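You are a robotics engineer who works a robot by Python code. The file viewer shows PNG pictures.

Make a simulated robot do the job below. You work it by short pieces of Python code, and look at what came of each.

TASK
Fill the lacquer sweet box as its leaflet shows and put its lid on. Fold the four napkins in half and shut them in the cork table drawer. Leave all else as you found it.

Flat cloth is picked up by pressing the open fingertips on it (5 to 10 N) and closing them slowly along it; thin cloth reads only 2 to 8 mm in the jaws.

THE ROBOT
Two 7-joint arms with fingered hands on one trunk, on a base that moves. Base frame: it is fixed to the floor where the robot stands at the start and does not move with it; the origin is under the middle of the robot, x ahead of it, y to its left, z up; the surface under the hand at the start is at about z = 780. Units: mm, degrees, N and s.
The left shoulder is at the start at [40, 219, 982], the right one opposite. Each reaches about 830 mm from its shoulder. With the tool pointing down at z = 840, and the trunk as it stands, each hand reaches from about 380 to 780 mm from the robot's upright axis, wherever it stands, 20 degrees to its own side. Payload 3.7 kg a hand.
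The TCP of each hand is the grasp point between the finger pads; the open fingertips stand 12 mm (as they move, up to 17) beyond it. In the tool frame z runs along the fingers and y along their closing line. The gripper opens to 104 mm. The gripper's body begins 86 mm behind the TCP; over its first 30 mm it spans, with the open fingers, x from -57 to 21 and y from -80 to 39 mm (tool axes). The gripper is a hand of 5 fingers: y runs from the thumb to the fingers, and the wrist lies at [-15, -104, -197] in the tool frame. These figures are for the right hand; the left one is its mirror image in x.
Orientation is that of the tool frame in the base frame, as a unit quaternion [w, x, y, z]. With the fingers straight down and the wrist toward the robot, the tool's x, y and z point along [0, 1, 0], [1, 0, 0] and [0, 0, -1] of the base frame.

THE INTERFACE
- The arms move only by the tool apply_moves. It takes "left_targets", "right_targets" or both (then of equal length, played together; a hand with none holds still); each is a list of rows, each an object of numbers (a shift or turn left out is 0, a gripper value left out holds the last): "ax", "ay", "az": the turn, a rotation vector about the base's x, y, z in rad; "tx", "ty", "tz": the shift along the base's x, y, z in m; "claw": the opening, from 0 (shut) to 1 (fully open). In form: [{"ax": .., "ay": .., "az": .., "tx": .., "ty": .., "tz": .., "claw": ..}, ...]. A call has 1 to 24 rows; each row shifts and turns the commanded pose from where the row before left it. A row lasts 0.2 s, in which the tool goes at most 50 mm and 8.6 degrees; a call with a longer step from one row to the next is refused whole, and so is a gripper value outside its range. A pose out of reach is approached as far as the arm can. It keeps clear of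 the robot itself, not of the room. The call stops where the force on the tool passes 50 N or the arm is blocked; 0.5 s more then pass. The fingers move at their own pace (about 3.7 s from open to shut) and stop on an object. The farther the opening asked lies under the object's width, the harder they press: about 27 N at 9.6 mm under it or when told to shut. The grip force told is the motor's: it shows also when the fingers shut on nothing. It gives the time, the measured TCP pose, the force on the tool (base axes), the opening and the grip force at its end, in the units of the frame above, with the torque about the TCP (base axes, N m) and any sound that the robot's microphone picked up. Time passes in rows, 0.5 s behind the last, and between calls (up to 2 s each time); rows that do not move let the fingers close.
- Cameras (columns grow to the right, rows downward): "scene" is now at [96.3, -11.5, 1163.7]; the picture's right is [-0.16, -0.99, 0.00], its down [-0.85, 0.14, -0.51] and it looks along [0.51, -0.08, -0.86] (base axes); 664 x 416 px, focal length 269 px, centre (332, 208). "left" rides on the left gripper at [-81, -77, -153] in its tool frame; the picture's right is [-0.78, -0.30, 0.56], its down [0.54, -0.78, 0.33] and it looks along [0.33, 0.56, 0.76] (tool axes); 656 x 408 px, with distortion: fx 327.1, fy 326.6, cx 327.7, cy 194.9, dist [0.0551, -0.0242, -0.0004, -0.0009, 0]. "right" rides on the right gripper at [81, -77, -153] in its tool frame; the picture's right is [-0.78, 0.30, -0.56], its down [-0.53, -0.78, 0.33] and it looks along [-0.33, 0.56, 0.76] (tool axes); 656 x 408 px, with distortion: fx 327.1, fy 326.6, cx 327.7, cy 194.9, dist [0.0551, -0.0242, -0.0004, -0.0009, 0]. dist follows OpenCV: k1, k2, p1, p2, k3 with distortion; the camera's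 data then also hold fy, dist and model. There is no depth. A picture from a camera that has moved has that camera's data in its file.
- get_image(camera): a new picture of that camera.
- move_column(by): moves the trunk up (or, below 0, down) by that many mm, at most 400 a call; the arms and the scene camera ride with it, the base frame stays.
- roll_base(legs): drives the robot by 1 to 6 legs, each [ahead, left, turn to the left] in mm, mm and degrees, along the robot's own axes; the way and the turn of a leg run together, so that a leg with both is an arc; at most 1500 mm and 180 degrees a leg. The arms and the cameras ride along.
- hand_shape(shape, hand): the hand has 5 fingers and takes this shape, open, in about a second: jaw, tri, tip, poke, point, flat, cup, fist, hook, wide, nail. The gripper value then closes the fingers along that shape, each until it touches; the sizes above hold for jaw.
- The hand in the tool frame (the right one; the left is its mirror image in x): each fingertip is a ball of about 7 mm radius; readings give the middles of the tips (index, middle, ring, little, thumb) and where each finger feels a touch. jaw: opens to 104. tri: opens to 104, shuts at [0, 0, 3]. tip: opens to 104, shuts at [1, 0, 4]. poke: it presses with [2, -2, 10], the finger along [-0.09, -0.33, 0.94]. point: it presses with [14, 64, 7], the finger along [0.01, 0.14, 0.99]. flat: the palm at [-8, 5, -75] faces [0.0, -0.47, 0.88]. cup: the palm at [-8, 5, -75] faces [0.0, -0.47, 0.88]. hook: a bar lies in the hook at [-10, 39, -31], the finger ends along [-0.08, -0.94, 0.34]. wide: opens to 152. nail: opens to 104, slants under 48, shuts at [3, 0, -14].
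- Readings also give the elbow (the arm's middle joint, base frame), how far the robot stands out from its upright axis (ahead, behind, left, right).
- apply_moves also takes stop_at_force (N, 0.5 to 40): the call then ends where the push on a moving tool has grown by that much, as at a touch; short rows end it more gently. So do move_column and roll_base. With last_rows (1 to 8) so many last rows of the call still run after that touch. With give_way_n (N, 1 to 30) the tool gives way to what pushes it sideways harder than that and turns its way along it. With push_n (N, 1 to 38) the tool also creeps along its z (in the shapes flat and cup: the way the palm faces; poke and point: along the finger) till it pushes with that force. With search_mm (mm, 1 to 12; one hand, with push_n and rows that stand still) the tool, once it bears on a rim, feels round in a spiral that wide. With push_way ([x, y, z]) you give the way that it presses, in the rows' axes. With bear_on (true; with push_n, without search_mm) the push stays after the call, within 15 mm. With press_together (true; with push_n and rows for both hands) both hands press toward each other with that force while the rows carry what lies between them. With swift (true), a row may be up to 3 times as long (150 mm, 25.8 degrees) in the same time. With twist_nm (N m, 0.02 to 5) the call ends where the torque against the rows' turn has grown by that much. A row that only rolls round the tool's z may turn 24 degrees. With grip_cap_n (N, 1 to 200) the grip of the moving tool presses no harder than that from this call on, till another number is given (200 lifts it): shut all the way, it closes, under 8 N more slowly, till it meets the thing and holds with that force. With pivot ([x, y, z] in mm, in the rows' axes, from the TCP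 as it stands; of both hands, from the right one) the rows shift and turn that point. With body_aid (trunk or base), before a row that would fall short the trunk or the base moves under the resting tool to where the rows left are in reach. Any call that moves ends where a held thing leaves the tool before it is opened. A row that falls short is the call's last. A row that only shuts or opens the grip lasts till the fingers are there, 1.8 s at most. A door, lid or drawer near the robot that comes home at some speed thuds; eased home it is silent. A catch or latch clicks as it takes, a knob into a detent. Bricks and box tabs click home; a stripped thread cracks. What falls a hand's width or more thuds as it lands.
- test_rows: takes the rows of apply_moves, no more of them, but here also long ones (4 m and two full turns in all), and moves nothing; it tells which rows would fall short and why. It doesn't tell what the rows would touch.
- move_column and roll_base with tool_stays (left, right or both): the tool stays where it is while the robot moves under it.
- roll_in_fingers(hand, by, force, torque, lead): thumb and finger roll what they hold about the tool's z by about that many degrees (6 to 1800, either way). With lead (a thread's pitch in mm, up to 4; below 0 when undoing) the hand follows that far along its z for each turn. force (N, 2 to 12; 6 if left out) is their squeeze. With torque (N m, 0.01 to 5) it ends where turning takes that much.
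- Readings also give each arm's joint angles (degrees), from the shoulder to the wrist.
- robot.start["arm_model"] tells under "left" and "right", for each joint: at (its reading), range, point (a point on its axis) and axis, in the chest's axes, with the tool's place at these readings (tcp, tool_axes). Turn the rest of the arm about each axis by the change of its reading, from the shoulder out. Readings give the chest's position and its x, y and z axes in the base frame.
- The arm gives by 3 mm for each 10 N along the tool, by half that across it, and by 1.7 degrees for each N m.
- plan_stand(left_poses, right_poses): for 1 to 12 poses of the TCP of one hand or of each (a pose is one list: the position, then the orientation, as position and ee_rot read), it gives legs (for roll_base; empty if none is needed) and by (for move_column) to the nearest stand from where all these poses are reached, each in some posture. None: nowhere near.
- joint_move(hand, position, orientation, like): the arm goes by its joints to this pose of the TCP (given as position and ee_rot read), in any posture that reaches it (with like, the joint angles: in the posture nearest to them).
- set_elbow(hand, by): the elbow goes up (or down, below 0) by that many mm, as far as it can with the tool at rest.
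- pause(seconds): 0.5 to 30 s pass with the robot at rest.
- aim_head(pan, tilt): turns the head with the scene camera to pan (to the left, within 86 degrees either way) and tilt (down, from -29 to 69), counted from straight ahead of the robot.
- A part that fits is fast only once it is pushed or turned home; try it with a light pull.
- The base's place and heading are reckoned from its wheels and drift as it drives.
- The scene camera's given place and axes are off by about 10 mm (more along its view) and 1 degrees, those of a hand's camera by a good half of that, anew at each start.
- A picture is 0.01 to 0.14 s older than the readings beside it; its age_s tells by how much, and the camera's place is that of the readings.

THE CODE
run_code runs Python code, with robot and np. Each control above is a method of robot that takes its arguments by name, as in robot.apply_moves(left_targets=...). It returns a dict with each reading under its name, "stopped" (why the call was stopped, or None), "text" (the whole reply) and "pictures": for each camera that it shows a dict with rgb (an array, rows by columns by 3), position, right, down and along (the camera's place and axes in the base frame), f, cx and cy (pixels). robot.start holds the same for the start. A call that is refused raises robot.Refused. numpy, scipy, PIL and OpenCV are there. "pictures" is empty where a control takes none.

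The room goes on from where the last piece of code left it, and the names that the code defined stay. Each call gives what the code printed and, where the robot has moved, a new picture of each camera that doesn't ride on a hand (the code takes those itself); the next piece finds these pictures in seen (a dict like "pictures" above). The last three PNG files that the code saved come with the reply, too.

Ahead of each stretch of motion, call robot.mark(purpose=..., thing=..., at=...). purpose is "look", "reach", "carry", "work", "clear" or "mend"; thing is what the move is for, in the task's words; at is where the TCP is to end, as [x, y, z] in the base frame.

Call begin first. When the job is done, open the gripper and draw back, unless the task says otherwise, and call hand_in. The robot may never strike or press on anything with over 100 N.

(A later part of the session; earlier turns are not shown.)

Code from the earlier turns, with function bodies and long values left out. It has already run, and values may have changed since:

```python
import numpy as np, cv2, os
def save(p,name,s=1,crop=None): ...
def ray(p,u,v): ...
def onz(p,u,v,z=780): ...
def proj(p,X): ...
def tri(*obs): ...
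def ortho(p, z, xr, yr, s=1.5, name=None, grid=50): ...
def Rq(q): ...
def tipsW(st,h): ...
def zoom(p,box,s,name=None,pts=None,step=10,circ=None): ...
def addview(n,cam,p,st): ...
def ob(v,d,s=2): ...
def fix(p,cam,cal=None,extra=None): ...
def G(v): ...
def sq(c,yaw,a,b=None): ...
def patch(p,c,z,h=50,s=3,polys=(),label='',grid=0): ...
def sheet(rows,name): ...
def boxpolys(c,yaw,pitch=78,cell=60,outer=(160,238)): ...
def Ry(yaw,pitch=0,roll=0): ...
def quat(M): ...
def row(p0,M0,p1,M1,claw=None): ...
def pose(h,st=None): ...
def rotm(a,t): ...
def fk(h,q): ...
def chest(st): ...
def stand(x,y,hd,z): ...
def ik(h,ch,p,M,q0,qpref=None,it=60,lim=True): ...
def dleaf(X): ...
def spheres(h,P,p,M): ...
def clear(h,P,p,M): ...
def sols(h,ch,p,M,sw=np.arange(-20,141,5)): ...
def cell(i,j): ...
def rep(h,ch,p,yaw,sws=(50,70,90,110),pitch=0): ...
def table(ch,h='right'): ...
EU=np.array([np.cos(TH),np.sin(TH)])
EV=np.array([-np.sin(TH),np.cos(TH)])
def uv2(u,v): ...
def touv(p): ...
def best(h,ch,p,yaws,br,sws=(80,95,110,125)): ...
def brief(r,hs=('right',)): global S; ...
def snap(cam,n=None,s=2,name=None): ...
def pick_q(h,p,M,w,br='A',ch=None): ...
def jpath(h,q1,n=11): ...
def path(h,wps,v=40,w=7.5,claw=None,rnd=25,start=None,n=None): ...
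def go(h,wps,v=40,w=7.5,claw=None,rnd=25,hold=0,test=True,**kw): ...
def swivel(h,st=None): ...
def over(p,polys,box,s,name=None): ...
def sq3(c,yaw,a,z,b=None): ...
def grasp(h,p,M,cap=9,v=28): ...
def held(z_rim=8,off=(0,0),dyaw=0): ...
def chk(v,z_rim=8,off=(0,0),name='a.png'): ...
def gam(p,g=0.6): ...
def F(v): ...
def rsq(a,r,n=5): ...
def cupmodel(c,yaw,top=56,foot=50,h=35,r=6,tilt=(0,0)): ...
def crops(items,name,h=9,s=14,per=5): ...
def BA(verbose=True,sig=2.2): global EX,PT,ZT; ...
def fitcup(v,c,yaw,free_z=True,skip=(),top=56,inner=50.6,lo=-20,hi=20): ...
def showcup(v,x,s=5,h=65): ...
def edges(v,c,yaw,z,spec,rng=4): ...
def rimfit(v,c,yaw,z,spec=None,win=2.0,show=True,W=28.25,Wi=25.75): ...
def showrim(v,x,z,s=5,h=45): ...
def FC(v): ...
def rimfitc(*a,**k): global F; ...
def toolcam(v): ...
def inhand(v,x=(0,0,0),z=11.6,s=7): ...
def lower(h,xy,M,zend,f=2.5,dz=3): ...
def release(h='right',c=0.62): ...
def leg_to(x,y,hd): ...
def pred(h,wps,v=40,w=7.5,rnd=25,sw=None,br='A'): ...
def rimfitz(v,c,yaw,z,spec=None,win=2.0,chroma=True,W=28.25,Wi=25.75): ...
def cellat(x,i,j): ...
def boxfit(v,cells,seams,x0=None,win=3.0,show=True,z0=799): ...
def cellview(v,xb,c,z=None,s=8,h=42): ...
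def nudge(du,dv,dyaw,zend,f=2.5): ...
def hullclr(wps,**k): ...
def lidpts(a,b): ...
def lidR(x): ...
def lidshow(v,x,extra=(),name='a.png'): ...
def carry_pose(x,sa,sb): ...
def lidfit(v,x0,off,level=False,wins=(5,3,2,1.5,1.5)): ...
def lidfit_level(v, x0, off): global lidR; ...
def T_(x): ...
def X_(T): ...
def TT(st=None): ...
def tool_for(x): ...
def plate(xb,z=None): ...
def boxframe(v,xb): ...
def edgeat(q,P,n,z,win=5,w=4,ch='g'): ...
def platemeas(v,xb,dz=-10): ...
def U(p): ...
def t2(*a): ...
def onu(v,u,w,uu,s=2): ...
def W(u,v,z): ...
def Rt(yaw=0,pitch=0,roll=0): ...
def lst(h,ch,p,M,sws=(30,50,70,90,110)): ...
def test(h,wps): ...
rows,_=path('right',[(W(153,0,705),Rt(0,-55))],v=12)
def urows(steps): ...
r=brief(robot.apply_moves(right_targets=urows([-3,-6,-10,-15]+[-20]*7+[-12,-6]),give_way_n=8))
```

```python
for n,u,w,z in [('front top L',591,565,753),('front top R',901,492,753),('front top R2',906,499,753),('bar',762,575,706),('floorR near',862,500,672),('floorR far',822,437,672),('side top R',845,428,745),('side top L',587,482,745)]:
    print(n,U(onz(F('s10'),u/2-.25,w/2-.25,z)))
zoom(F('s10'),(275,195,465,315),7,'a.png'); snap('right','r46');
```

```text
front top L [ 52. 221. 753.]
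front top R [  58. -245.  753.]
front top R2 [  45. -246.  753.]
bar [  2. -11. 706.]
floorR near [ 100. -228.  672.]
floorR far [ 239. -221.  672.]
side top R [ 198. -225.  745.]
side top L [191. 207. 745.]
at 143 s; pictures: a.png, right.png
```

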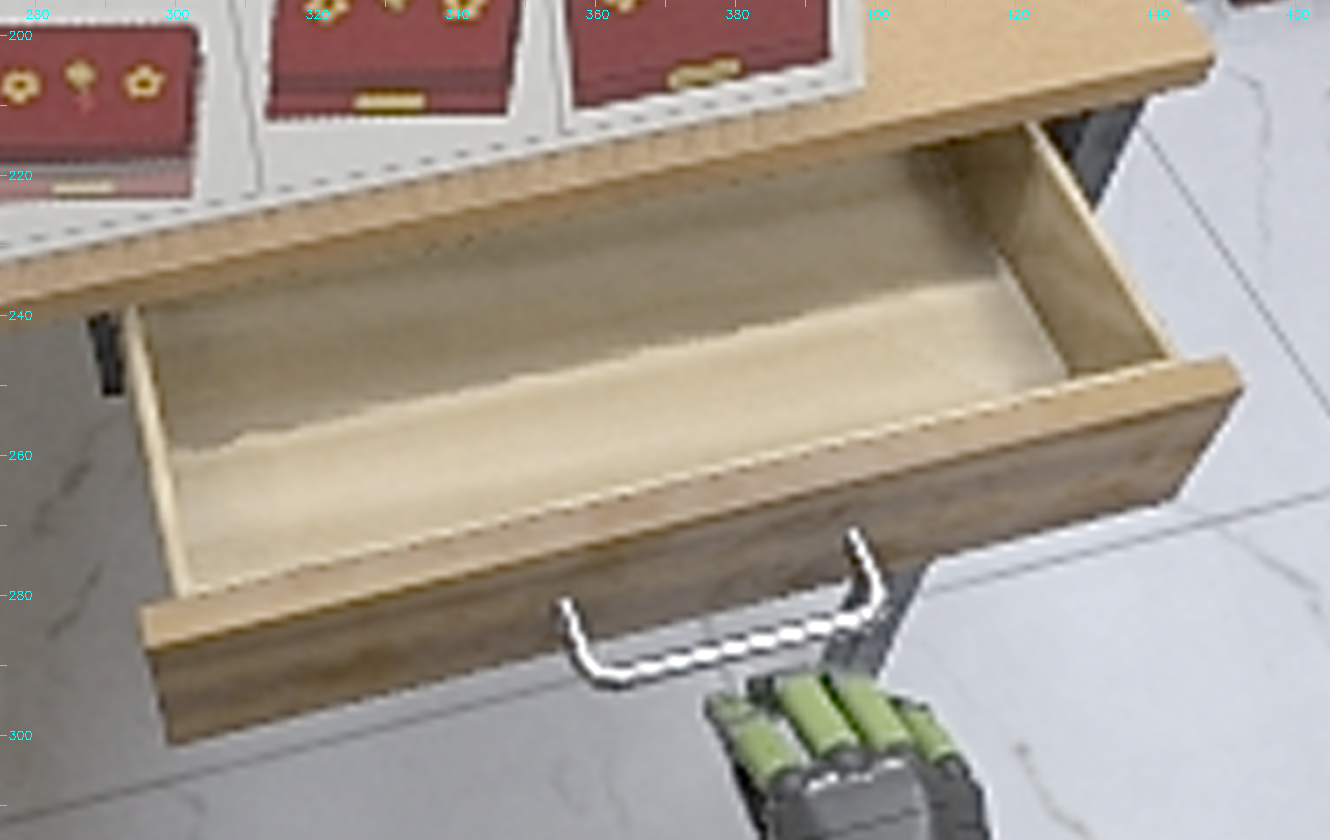

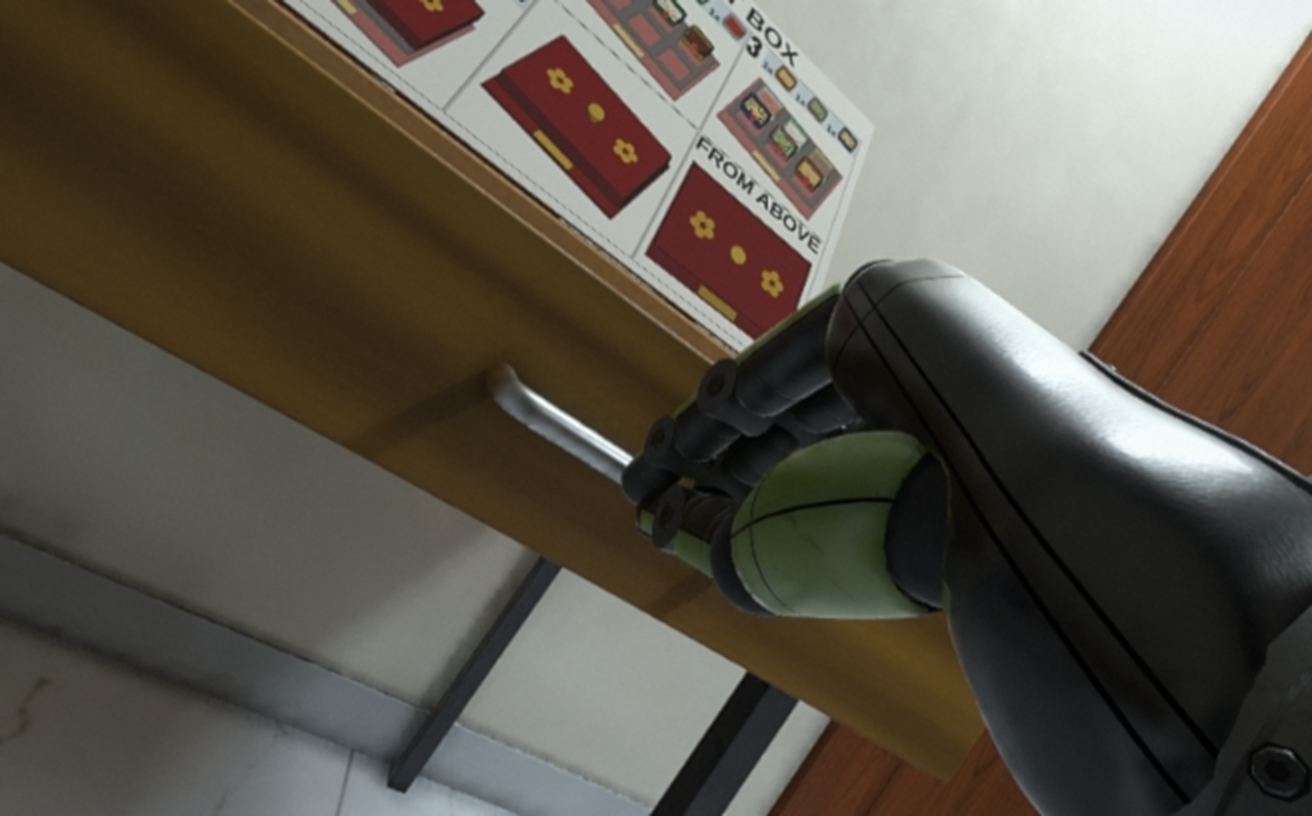

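```python
print(t2(('r46',497,378),('s10',711,562)), t2(('r46',947,778),('s10',887,533)))
print([onu('r46',u,w,-2) for u,w in ((540,417),(600,455))],[onu('r45',u,w,152) for u,w in ((545,432),(605,470))])
print(onu('r46',497,378,33),onu('r45',503,388,187),onu('r46',947,778,33),onu('r44',888,805,187))
```

```text
(array([ 40.,  51., 702.]), [1.4, 1.4]) (array([  40., -245.,  660.]), [1.0, 1.0])
[array([ -2.,  38., 704.]), array([ -2.,  15., 705.])] [array([152.,  41., 706.]), array([152.,  22., 706.])]
[ 33.  51. 703.] [187.  51. 706.] [  33. -238.  662.] [ 187. -240.  661.]
at 143 s; pictures: none, as the robot has not moved
```

```python
robot.mark(purpose='mend',thing='grip the drawer handle again, deeper',at=[*uv2(7,-1),700])
r=robot.apply_moves(right_targets=[dict(claw=0.33)]); S=r
rows,_=path('right',[(W(-15,-1,712),Rt(0,-55)),(W(7,-1,700),Rt(0,-55))],v=10,rnd=4)
r=brief(robot.apply_moves(right_targets=rows,stop_at_force=8))
if not r['stopped']:
    r=brief(robot.apply_moves(right_targets=[dict(claw=0.0),dict(tx=0.0)],grip_cap_n=30)); print(r['right_fingertips'])
snap('right','r47');
```

```text
t 146.4 stopped: None
right [  6.3  -1.5 700.3] ypr [ -9.3 -55.1  -0.1] F [0.0, 0.5, -0.1] T [0.0, -0.02, -0.06] w 35.7 g 0.1 
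   q [26.6, 35.7, -112.5, 73.0, -68.6, -91.5, 146.8] elb [-247.7, -120.9, 983.9] clr 220/2
   right joints allow a turn about the tool's z of : [190.0, -130.0]
   base [-336.8, 287.4, -8.9] chest [-337.6, 286.7, 1226.5]
t 148.5 stopped: None
right [  8.5  -3.4 699.5] ypr [ -8.8 -55.   -0.8] F [4.0, -0.6, -0.4] T [-0.29, -0.04, -0.11] w 0.0 g 27.0 
   q [26.7, 35.7, -112.5, 72.7, -68.5, -91.3, 146.6] elb [-248.0, -122.0, 984.0] clr 218/2
   left_mean force : [0.03, 0.06, 0.16]
   right_mean force : [1.1, 0.31, 0.62]
   right_touch : [[7.7, 3.8, -3.9], [-9.8, 2.7, -2.9], [-27.3, 3.7, -3.7], [-42.6, 5.4, -10.4], [1.3, -4.0, -5.4]]
   right joints allow a turn about the tool's z of : [190.0, -130.0]
   base [-336.7, 287.4, -8.9] chest [-336.6, 286.3, 1226.6]
[[7.3, 4.1, 2.9], [-10.7, 3.1, 3.9], [-28.0, 8.2, 0.2], [-43.4, 7.8, -11.7], [1.2, -6.0, 2.5]]
at 148 s; pictures: scene, right.png
```

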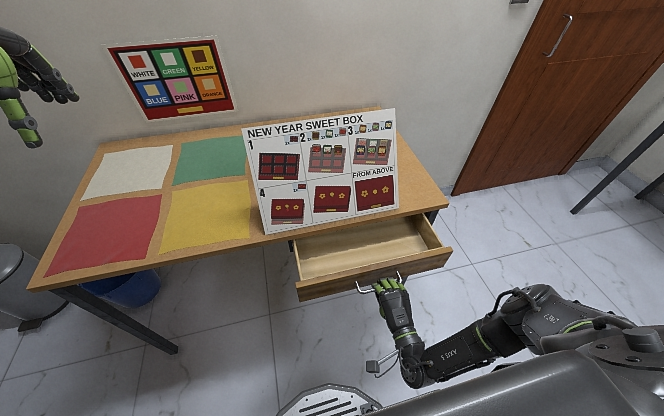

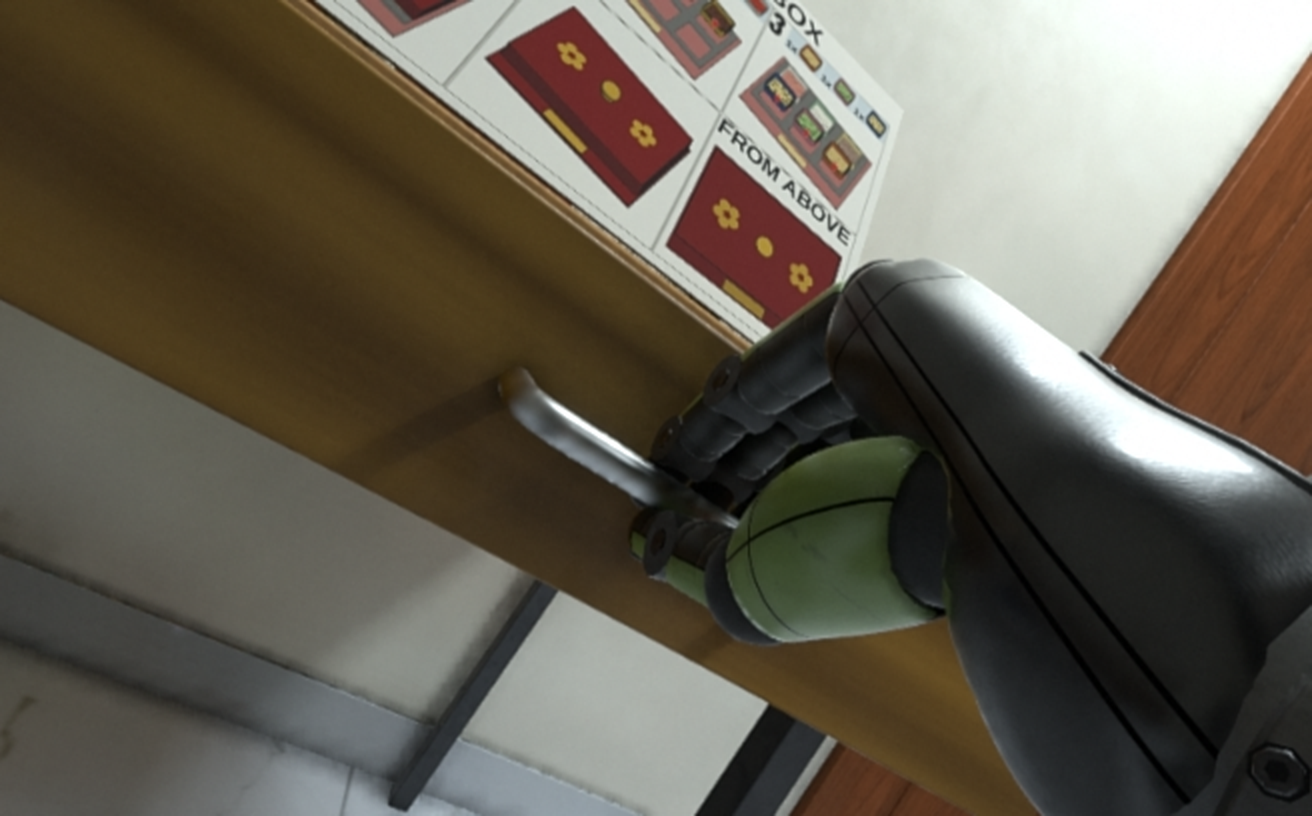

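```python
robot.mark(purpose='work',thing='pull the cork table drawer open',at=[*uv2(-135,-2),700])
r=brief(robot.apply_moves(right_targets=urows([-3,-6]+[-10]*13+[-4]),give_way_n=8,stop_at_force=25)); print(U(np.array(r['right_position'])),r['right_fingertips'])
snap('scene','s11',2,'a.png');
```

```text
t 154.7 stopped: None
right [-128.3   20.3  697.4] ypr [ -8.3 -55.1  -1.4] F [12.6, -1.7, -0.3] T [-0.27, 0.02, 0.0] w 0.0 g 26.8 
   q [12.5, 37.2, -113.9, 77.1, -77.3, -105.4, 142.7] elb [-313.2, -119.0, 968.0] clr 355/2
   right_touch : [[4.5, 4.9, -3.6], [-11.0, 2.5, -3.4], [-27.0, 5.0, -4.7], [-43.1, 5.8, -9.9], [1.6, -2.6, -5.7]]
   right joints allow a turn about the tool's z of : [50.0, -260.0]
   base [-336.8, 287.4, -8.9] chest [-336.1, 286.0, 1226.5]
[-130.   -1.  697.] [[4.8, 4.9, 3.5], [-9.8, 2.6, 2.4], [-28.0, 8.2, 0.2], [-42.7, 9.5, -12.0], [-0.1, -5.4, 1.3]]
at 155 s; pictures: scene, a.png
```

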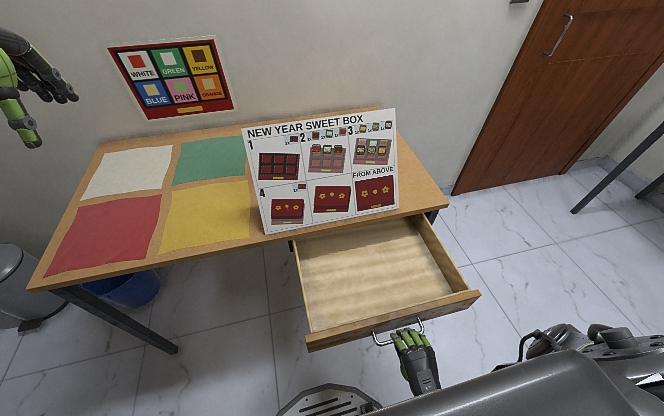

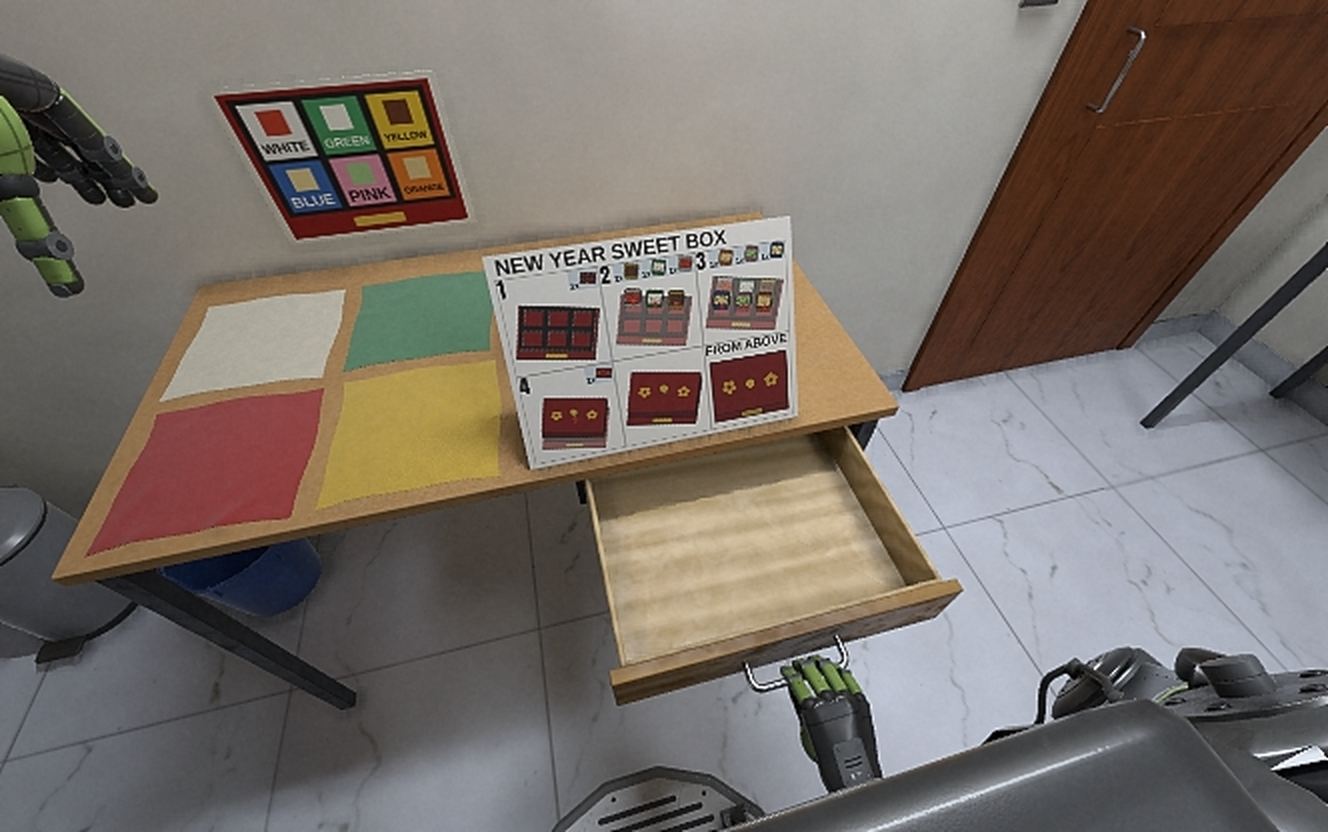

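```python
print('base tip',[U(onz(F('s8'),327,384,z)) for z in (200,300)],'side',[U(onz(F('s8'),276,415,z)) for z in (200,300)],'bucket',U(onz(F('s8'),140,307,0)),U(onz(F('s8'),125,293,270)))
def test2(L,Rr):
    rl=[];rr=[];pl_,Ml=pose('left');pr_,Mr=pose('right')
    for (a,A),(b,B_) in zip(L,Rr): rl.append(row(pl_,Ml,a,A)); rr.append(row(pr_,Mr,b,B_)); pl_,Ml,pr_,Mr=a,A,b,B_
    t=robot.test_rows(left_targets=rl,right_targets=rr); print(' / '.join(x[:260] for x in t['text'].split('\n') if 'fingertips' not in x))
print(Rt(0,0,10)@[0,0,-100]@np.r_[EV,0])
for sp,rl,rr_ in ((200,0,0),(200,-6,6),(200,-12,0),(190,-12,0),(190,-10,10),(180,-10,10)):
    print(sp,rl,rr_,end=': ')
    test2([pose('left'),pose('left'),(W(0,228+sp/2,960),Rt(0,0,rl))],[(W(-170,-5,730),Rt(0,-55)),(W(-130,0,880),Rt(0,-25)),(W(0,228-sp/2,960),Rt(0,0,rr_))])
```

```text
base tip [array([-119.,  179.,  200.]), array([-133.,  182.,  300.])] side [array([-168.,  381.,  200.]), array([-178.,  367.,  300.])] bucket [ 483. 1065.    0.] [421. 982. 270.]
-17.364817766693033
200 0 0: right hand would fall short: row 2, 3 (row 2: joint 4 at its end (1 is at the shoulder); short by 12.0 mm and 2.0 degrees; another posture of the arm reaches the last pose; with body_aid the robot looks for a place from which the rows are in reach)
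200 -6 6: right hand would fall short: row 2, 3 (row 2: joint 4 at its end (1 is at the shoulder); short by 12.0 mm and 2.0 degrees; another posture of the arm reaches the last pose; with body_aid the robot looks for a place from which the rows are in reach)
200 -12 0: right hand would fall short: row 2, 3 (row 2: joint 4 at its end (1 is at the shoulder); short by 12.0 mm and 2.0 degrees; another posture of the arm reaches the last pose; with body_aid the robot looks for a place from which the rows are in reach)
190 -12 0: right hand would fall short: row 2, 3 (row 2: joint 4 at its end (1 is at the shoulder); short by 12.0 mm and 2.0 degrees; another posture of the arm reaches the last pose; with body_aid the robot looks for a place from which the rows are in reach)
190 -10 10: right hand would fall short: row 2, 3 (row 2: joint 4 at its end (1 is at the shoulder); short by 12.0 mm and 2.0 degrees; another posture of the arm reaches the last pose; with body_aid the robot looks for a place from which the rows are in reach)
180 -10 10: right hand would fall short: row 2, 3 (row 2: joint 4 at its end (1 is at the shoulder); short by 12.0 mm and 2.0 degrees; another posture of the arm reaches the last pose; with body_aid the robot looks for a place from which the rows are in reach)
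at 155 s; pictures: scene
```

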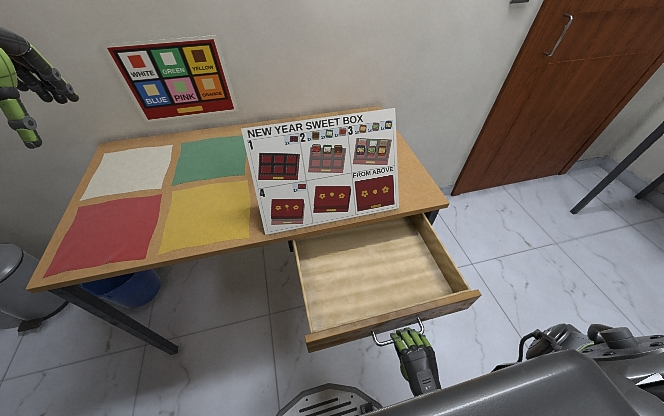

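```python
import inspect
snap('scene','s12',2,'scene.png'); snap('left','l3',2,'left.png'); snap('right','r48',2,'right.png')
```

```text
at 155 s; pictures: scene.png, left.png, right.png
```

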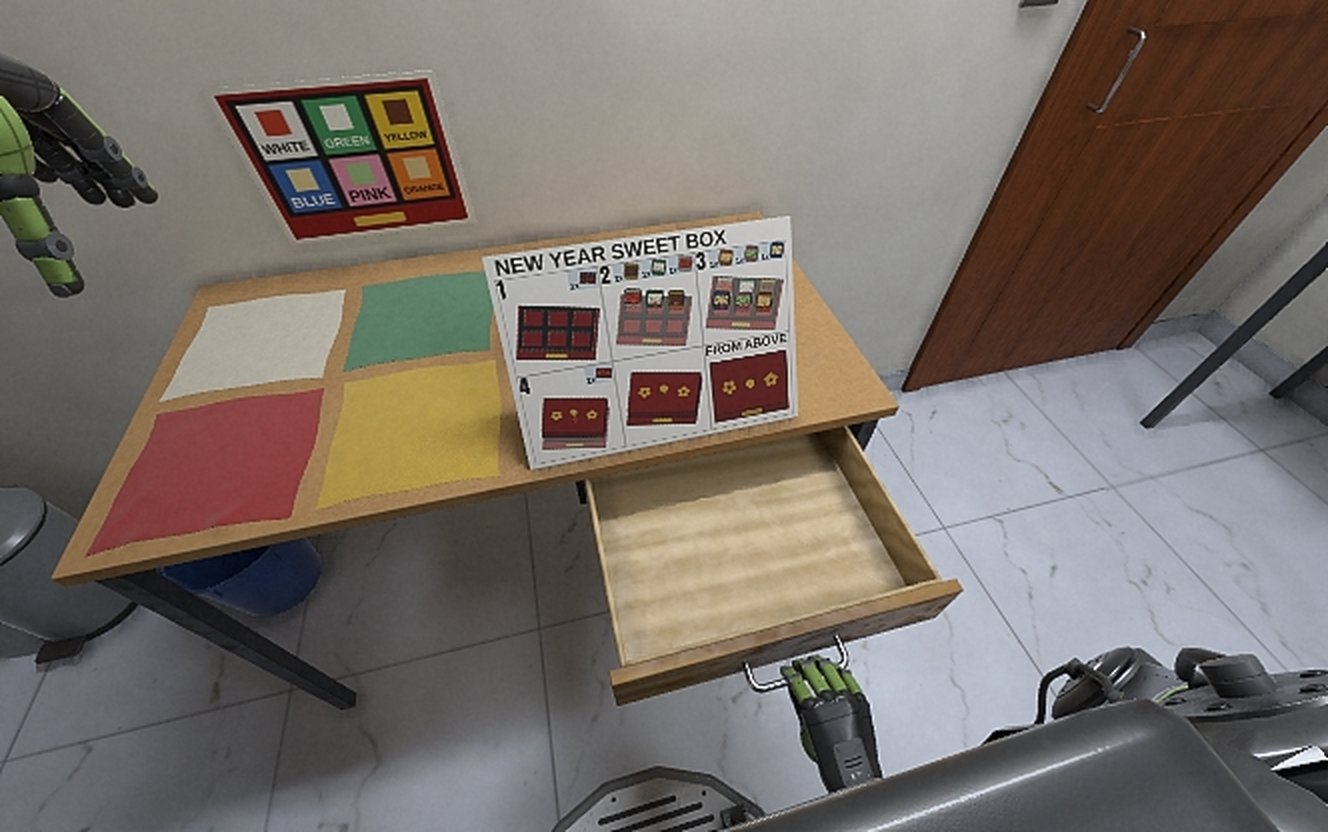

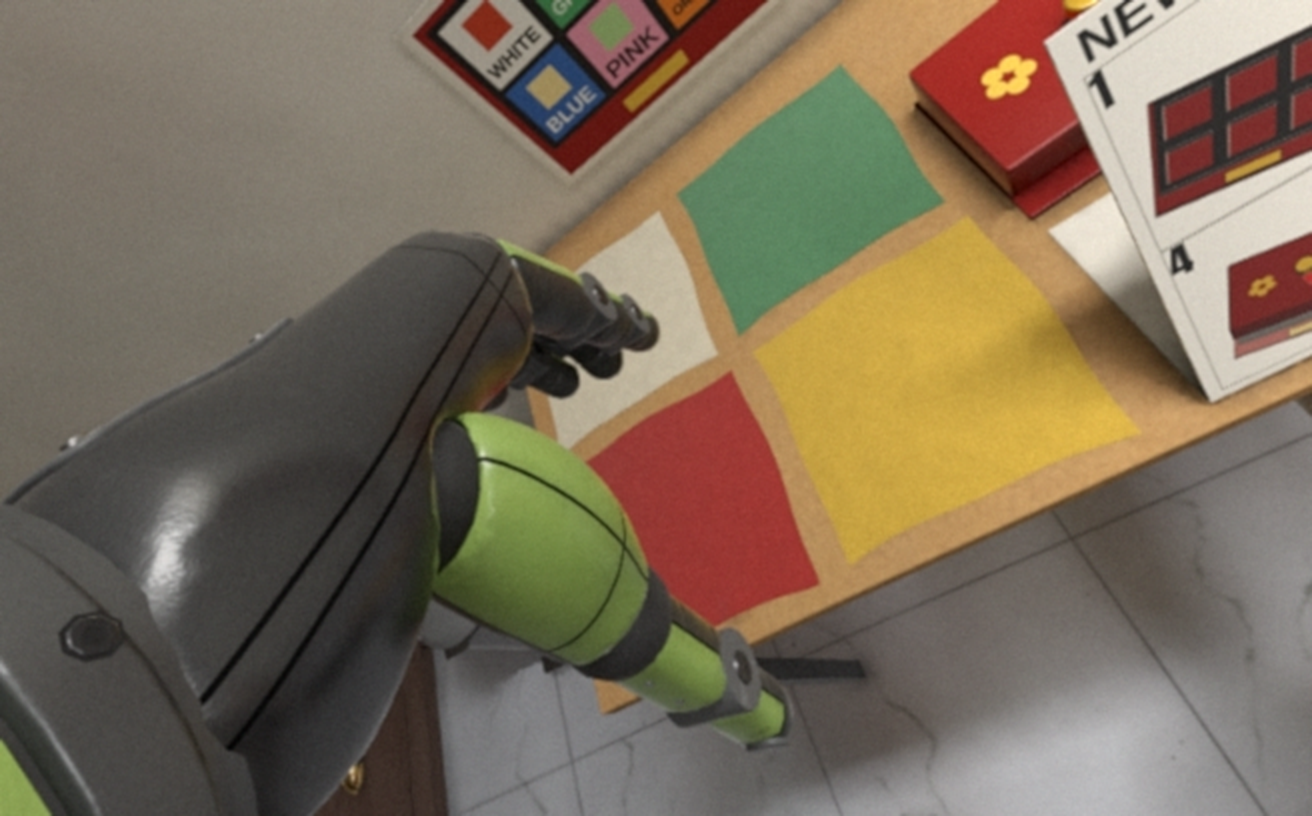

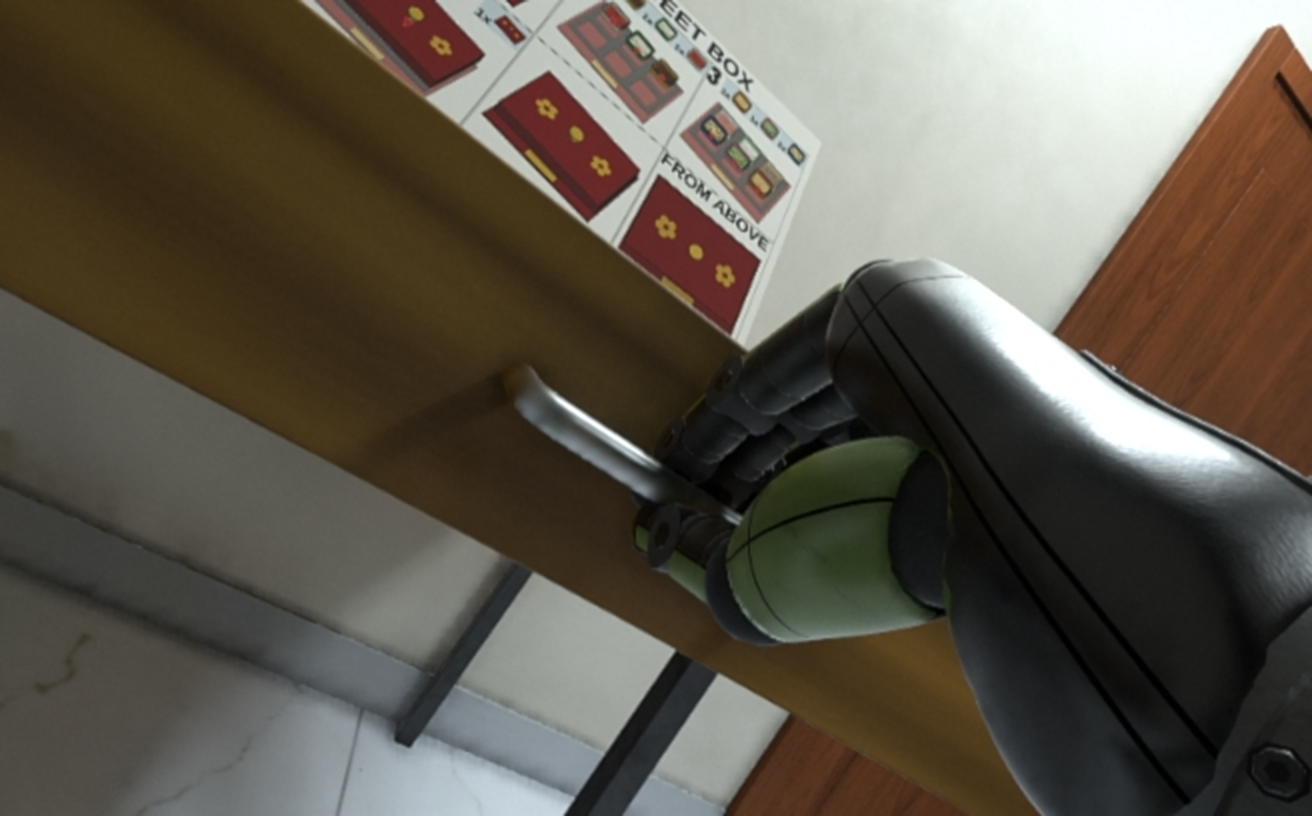

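```python
pl,Ml=pose('left'); print(U(pl))
def tryit(sp,Lr,Rr_,Ly=0,Ryw=0):
    Rw=[(W(-170,-5,730),Rt(0,-55)),(W(-150,0,800),Rt(0,-55)),(W(-20,60,860),Rt(0,-30)),(W(100,128,900),Rt(Ryw,0,Rr_)),(W(100,128,900),Rt(Ryw,0,Rr_))]
    Lw=[(pl,Ml),(pl,Ml),(W(120,480,1050),Rt(0)),(W(100,450,900),Rt(Ly,0,Lr)),(W(100,128+sp,900),Rt(Ly,0,Lr))]
    print(sp,Lr,Rr_,Ly,Ryw,end=': '); test2(Lw,Rw)
for a in [(260,0,0),(230,0,0),(210,0,0),(200,0,0),(190,0,0),(200,-12,0),(190,-12,0),(200,-6,6),(190,-8,8)]: tryit(*a)
```

```text
[ 137.  504. 1230.]
260 0 0 0 0: every row is in reach
230 0 0 0 0: every row is in reach
210 0 0 0 0: every row is in reach
200 0 0 0 0: every row is in reach
190 0 0 0 0: every row is in reach
200 -12 0 0 0: every row is in reach
190 -12 0 0 0: every row is in reach
200 -6 6 0 0: every row is in reach
190 -8 8 0 0: every row is in reach
at 155 s; pictures: scene
```

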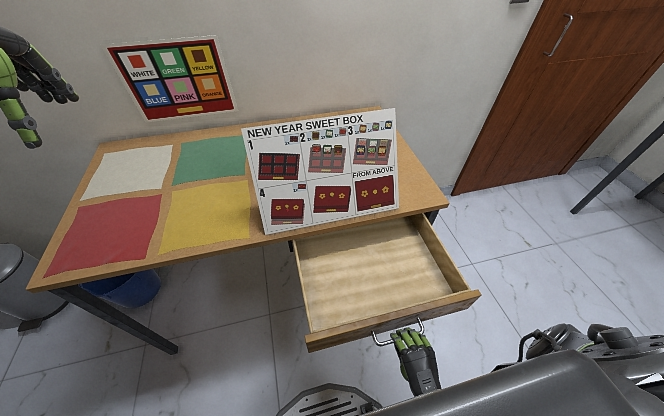

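```python
for a in [(180,0,0),(170,0,0),(160,0,0),(140,0,0),(120,0,0),(100,0,0),(60,0,0),(20,0,0)]: tryit(*a)
```

```text
180 0 0 0 0: every row is in reach
170 0 0 0 0: every row is in reach
160 0 0 0 0: every row is in reach
140 0 0 0 0: every row is in reach
120 0 0 0 0: every row is in reach
100 0 0 0 0: every row is in reach
60 0 0 0 0: every row is in reach
20 0 0 0 0: left hand would fall short: row 5 (row 5: the arm would meet the other arm; short by 32.0 mm and 0.0 degrees; another posture of the arm reaches the last pose; with body_aid the robot looks for a place from which the rows are in reach)
at 155 s; pictures: scene
```

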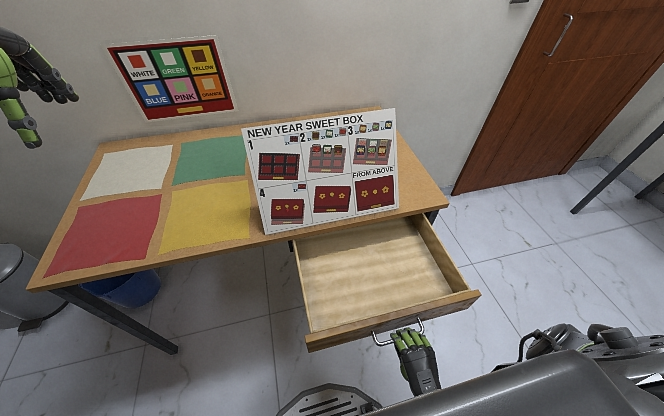

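```python
def go2(Lw,Rw,v=40,w=7.5,clawL=None,clawR=None,rnd=25,hold=0,dry=False,n=None,**kw):
    N=n or max(len(path('left',Lw,v,w,rnd=rnd)[0]),len(path('right',Rw,v,w,rnd=rnd)[0]))
    rl,pl_=path('left',Lw,v,w,clawL,rnd,n=N); rr,pr_=path('right',Rw,v,w,clawR,rnd,n=N)
    rl+=[dict(tx=0.0) for _ in range(hold)]; rr+=[dict(tx=0.0) for _ in range(hold)]
    assert len(rl)<=24,len(rl)
    t=robot.test_rows(left_targets=rl,right_targets=rr)
    dc=min(np.linalg.norm((a[0]+a[1]@[-81,-77,-153])-(b[0]+b[1]@[81,-77,-153])) for a,b in zip(pl_,pr_))
    print('rows',len(rl),'min cam dist %.0f'%dc,t['text'].split('\n')[0][:300])
    if 'fall short' in t['text'] or dry: return None
    return brief(robot.apply_moves(left_targets=rl,right_targets=rr,**kw),('left','right'))
ML=Rt(-4,-1,-4); MR=Rt(4,-1,4)
def st(u,v,z=1227,hd=-9.5): 
    x,y=uv2(u,v); return stand(x,y,hd,z)
for nm,b,un,vr,vl in [('red',(-130,700),330,630,834),('yellow',(-130,530),330,355,555),('white',(-60,660),610,631,838),('green',(-60,560),610,353,553),('drawer',(-390,90),0,-80,120),('drawer',(-390,90),100,-80,120)]:
    for z in ((790,960) if nm!='drawer' else (690,850)):
        print(nm,z,'R',lst('right',st(*b),W(un,vr,z),MR,(40,70,100)))
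        print(nm,z,'L',lst('left',st(*b),W(un,vl,z),ML,(40,70,100)))
print(swivel('left'),swivel('right'))
Rw=[(W(-170,-5,730),Rt(0,-55)),(W(-160,10,800),Rt(0,-52)),(W(-40,80,870),Rt(0,-25)),(W(70,158,910),MR)]
Lw=[(W(70,362,910),ML)]
go2(Lw,Rw,dry=True)
```

```text
red 790 R 40:[22, 23, -50, 102, 6, -70, 51] 70:[45, 32, -81, 102, 14, -66, 77] 100:[71, 29, -114, 102, 20, -59, 103]
red 790 L 40:[15, 28, -38, 105, 10, -67, 41] 70:[37, 41, -70, 105, 16, -61, 68] 100:[68, 41, -110, 105, 18, -54, 96]
red 960 R 40:[37, 21, -44, 119, 19, -99, 49] 70:[61, 35, -72, 119, 34, -87, 73] 100:[92, 35, -107, 119, 44, -70, 94]
red 960 L 40:[31, 29, -33, 123, 24, -96, 42] 70:[55, 46, -64, 123, 37, -82, 65] 100:[92, 48, -108, 123, 43, -64, 87]
yellow 790 R 40:[10, 29, -30, 106, 14, -65, 34] 70:[31, 46, -62, 106, 18, -58, 61] 100:[65, 48, -106, 106, 18, -50, 90]
yellow 790 L 40:[27, 18, -57, 98, 4, -73, 57] 70:[49, 25, -86, 98, 14, -69, 81] 100:[72, 21, -116, 98, 23, -61, 106]
yellow 960 R 40:[27, 32, -26, 124, 28, -94, 37] 70:[49, 52, -57, 124, 39, -79, 60] 100:[92, 55, -108, 124, 44, -60, 81]
yellow 960 L 40:[41, 16, -49, 115, 16, -100, 53] 70:[64, 27, -76, 115, 33, -89, 77] 100:[91, 27, -106, 115, 45, -73, 98]
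white 790 R 40:[55, -4, -48, 30, 21, -42, 32] 70:[62, -1, -77, 30, 42, -38, 42] 100:[69, -1, -106, 30, 64, -32, 51]
white 790 L 40:[48, 13, -38, 45, 31, -46, 15] 70:[58, 20, -69, 45, 48, -38, 28] 100:[69, 21, -101, 45, 66, -28, 40]
white 960 R 40:[62, 3, -45, 58, 24, -71, 34] 70:[74, 10, -73, 58, 45, -63, 47] 100:[88, 11, -102, 58, 66, -50, 57]
white 960 L 40:[56, 20, -36, 67, 33, -72, 21] 70:[70, 29, -67, 67, 52, -60, 34] 100:[88, 31, -102, 67, 71, -45, 44]
green 790 R 40:[48, 15, -36, 44, 33, -45, 10] 70:[57, 22, -67, 44, 51, -37, 23] 100:[69, 23, -100, 44, 70, -27, 34]
green 790 L 40:[60, -13, -50, 15, 22, -36, 32] 70:[64, -11, -79, 15, 47, -34, 38] 100:[67, -11, -108, 15, 74, -31, 42]
green 960 R 40:[56, 22, -34, 67, 35, -71, 17] 70:[69, 32, -66, 67, 54, -59, 31] 100:[88, 34, -102, 67, 73, -44, 40]
green 960 L 40:[64, -2, -46, 53, 23, -70, 36] 70:[75, 5, -74, 53, 44, -62, 48] 100:[87, 5, -102, 53, 66, -51, 58]
drawer 690 R 40:[-3, 29, -33, 100, 2, -48, 40] 70:[18, 43, -66, 100, -1, -48, 72] 100:[49, 44, -108, 100, -4, -49, 104]
drawer 690 L 40:[17, 21, -65, 93, -9, -61, 69] 70:[40, 24, -96, 93, -1, -63, 95] 100:[61, 17, -125, 93, 7, -62, 120]
drawer 850 R 40:[3, 34, -27, 127, 13, -77, 38] 70:[27, 53, -59, 127, 17, -70, 66] 100:[71, 55, -111, 127, 16, -62, 95]
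drawer 850 L 40:[25, 23, -59, 119, 3, -88, 61] 70:[52, 30, -88, 119, 15, -84, 88] 100:[79, 24, -118, 119, 24, -75, 113]
drawer 690 R 40:[14, 23, -35, 82, 11, -46, 33] 70:[31, 35, -67, 82, 13, -42, 62] 100:[54, 37, -104, 82, 11, -38, 93]
drawer 690 L 40:[26, 13, -57, 74, 0, -52, 57] 70:[43, 18, -87, 74, 9, -51, 81] 100:[61, 15, -116, 74, 16, -47, 105]
drawer 850 R 40:[20, 29, -30, 108, 19, -74, 34] 70:[41, 46, -62, 108, 27, -64, 58] 100:[75, 48, -107, 108, 30, -52, 84]
drawer 850 L 40:[33, 17, -52, 101, 10, -80, 52] 70:[54, 26, -81, 101, 23, -73, 75] 100:[79, 24, -111, 101, 32, -62, 98]
68.90640408103891 -132.62160933506564
rows 12 min cam dist 75 every row is in reach
at 155 s; pictures: scene
```

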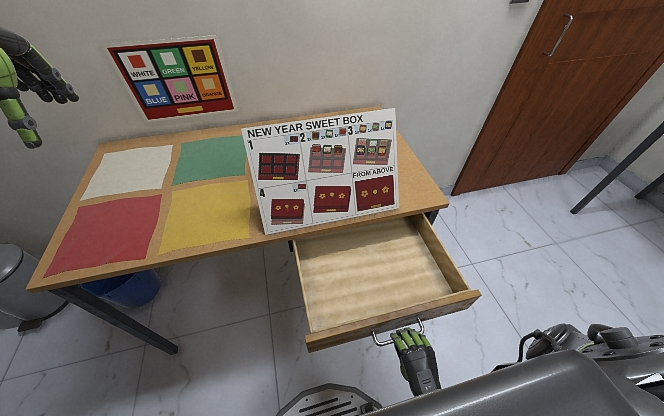

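```python
robot.mark(purpose='clear',thing='cork table drawer handle',at=W(-170,-5,730).tolist())
r=brief(robot.apply_moves(right_targets=[dict(claw=0.33)]))
go('right',[(W(-168,-3,728),Rt(0,-55))],v=20)
snap('right','r49',1,'right.png')
```

```text
t 157.0 stopped: None
right [-127.    19.7  696.6] ypr [ -7.3 -55.   -2.5] F [0.1, 0.5, -0.2] T [-0.01, -0.03, -0.07] w 34.9 g 0.0 
   q [12.7, 37.2, -113.7, 76.9, -77.1, -104.9, 142.3] elb [-312.1, -118.9, 968.1] clr 354/2
   left_mean force : [-0.15, 0.25, 0.49]
   right_mean force : [0.28, 0.36, -0.62]
   right joints allow a turn about the tool's z of : [50.0, -260.0]
   base [-336.8, 287.4, -8.9] chest [-338.3, 286.6, 1226.6]
t 158.4 stopped: None
right [-173.9   27.1  731.3] ypr [-12.  -54.7   2.8] F [0.0, 0.5, -0.2] T [0.0, -0.04, -0.08] w 34.0 g 0.0 
   q [1.9, 43.5, -103.8, 86.8, -88.4, -104.3, 138.6] elb [-362.0, -138.0, 983.0] clr 398/2
   right joints allow a turn about the tool's z of : [50.0, -240.0]
   base [-336.8, 287.4, -8.9] chest [-338.7, 286.6, 1226.1]
at 158 s; pictures: scene, right.png
```

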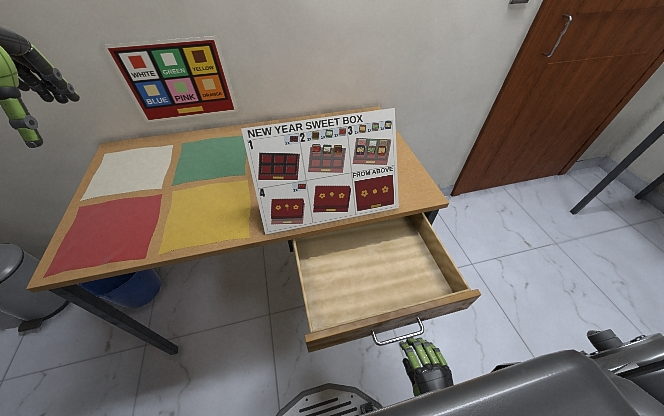

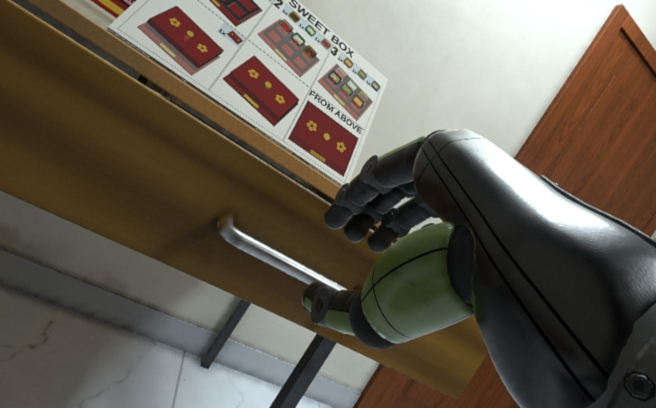

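```python
robot.mark(purpose='reach',thing='red napkin',at=W(330,630,792).tolist())
Rw=[(W(-160,10,815),Rt(0,-52)),(W(-40,80,875),Rt(0,-25)),(W(70,158,910),MR)]
Lw=[(W(70,362,910),ML)]
go2(Lw,Rw,clawL=0.58,clawR=0.58,v=42,rnd=35)
snap('scene','s13',2,'scene.png'); snap('left','l4',1,'left.png'); snap('right','r50',1,'right.png'); print(swivel('left'),swivel('right'),S['stands out'])
```

```text
rows 10 min cam dist 75 every row is in reach
t 161.5 stopped: None
left [127.7 345.9 911.3] ypr [-13.3  -1.3  -3.8] F [0.1, 0.1, 0.0] T [-0.01, 0.01, -0.01] w 59.4 g 0.0 
   q [60.6, 47.7, -80.8, 121.9, 31.1, -73.4, 75.2] elb [-35.0, 685.1, 1117.9] clr 199/2
right [ 94.9 144.2 909.9] ypr [-5.3 -1.4  3.9] F [0.1, 0.2, 0.1] T [-0.03, 0.02, -0.01] w 58.4 g 0.1 
   q [47.4, 34.0, -66.4, 119.2, 23.2, -85.8, 69.0] elb [-155.0, -127.9, 1048.0] clr 177/2
   left joints allow a turn about the tool's z of : [220.0, -100.0]
   right joints allow a turn about the tool's z of : [40.0, -230.0]
   base [-336.8, 287.4, -8.9] chest [-336.9, 286.7, 1226.4]
80.1937169260496 62.14889661075791 [520.0, 290.0, 500.0, 450.0]
at 162 s; pictures: scene, scene.png, left.png, right.png
```

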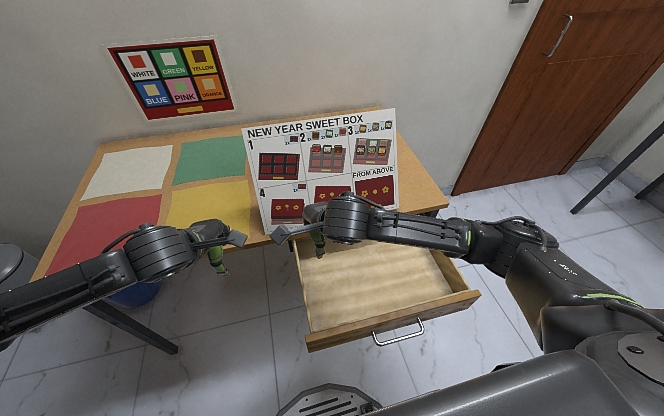

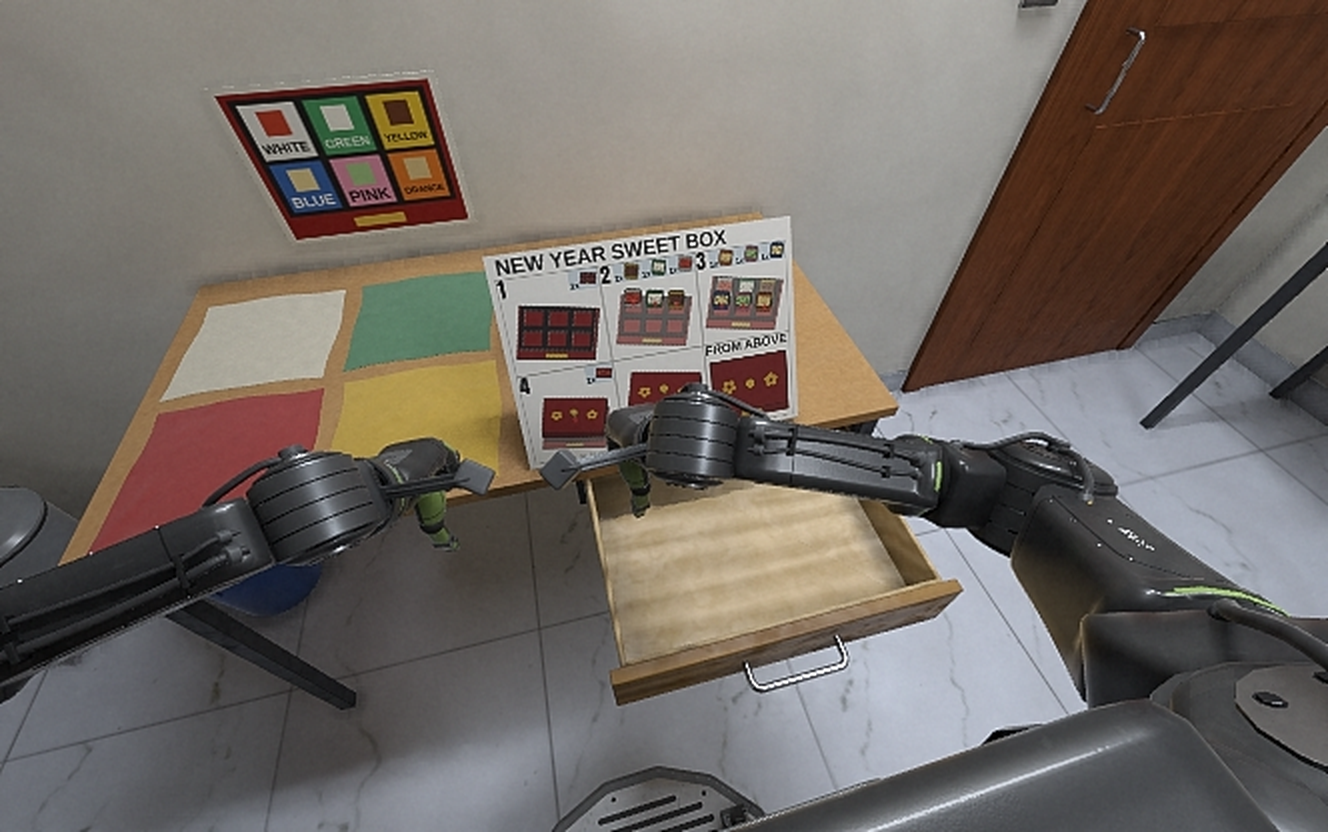

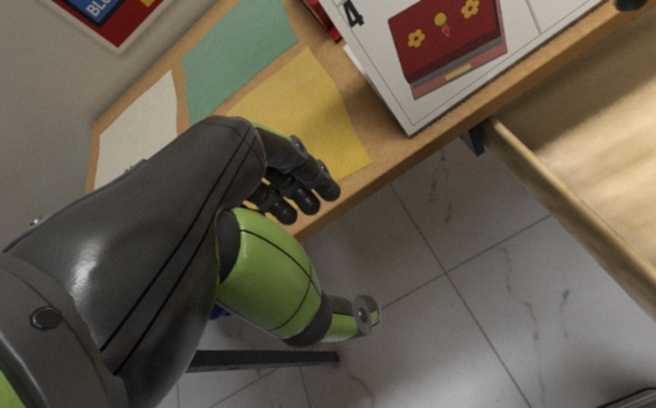

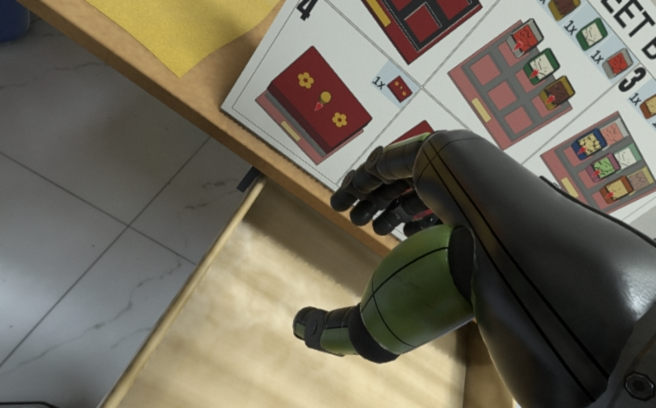

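```python
def driveclr(pts):
    c,C=chest(S); b0=np.array(S['robot x, y, heading'][:2]); out=[]
    seq=[b0]+[np.array(uv2(*p)) for p in pts]
    for a,b in zip(seq[:-1],seq[1:]):
        o=[]
        for t in np.linspace(0,1,11):
            d=np.r_[a+(b-a)*t-b0,0]; m=[]
            for h in ('left','right'):
                p,M=pose(h); P=fk(h,S[h+'_joint angles'])[2]@C.T+c
                m.append(clear(h,P+d,p+d,M)[0])
            uvb=touv(np.r_[b0+d[:2],0]); 
            dd=np.hypot(max(-100-uvb[0],0),max(uvb[1]-222,0))
            o.append((int(min(m)),int(dd)))
        print(o)
driveclr([(-140,700)])
```

```text
[(177, 279), (156, 261), (135, 252), (114, 254), (100, 267), (103, 289), (123, 319), (154, 354), (186, 393), (173, 435), (157, 479)]
at 162 s; pictures: none, as the robot has not moved
```

```python
x,y=uv2(-140,700); r=brief(robot.roll_base(legs=[leg_to(x,y,-9.5)]),('left','right'))
r=brief(robot.aim_head(pan=0,tilt=55),())
p=snap('scene','s14',2,'scene.png'); snap('left','l5',1,'left.png'); snap('right','r51',1,'right.png')
print(U(pose('left')[0]),U(pose('right')[0]),touv(np.r_[S['robot x, y, heading'][:2],0]))
```

```text
t 165.1 stopped: None
left [444.3 767.1 911.2] ypr [-14.2  -1.   -4.3] F [-0.1, 0.2, 0.4] T [0.0, 0.0, -0.01] w 59.4 g 0.1 
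   q [60.6, 47.9, -80.6, 121.7, 31.7, -72.5, 74.6] elb [283.2, 1109.0, 1118.2] clr 469/3
right [409.8 566.8 909.8] ypr [-5.8 -1.4  4. ] F [0.2, 0.3, -0.2] T [-0.02, 0.01, -0.02] w 58.4 g 0.1 
   q [47.4, 33.9, -66.4, 119.1, 23.2, -85.7, 69.0] elb [156.9, 296.0, 1048.2] clr 158/0
   base [-26.8, 710.7, -9.3] chest [-21.4, 712.5, 1226.7]
t 166.3 stopped: None
   base [-26.7, 710.8, -9.3] chest [-21.7, 712.1, 1226.7]
[311. 829. 912.] [310. 626. 910.] [-143.6  696.6]
at 166 s; pictures: scene, scene.png, left.png, right.png
```

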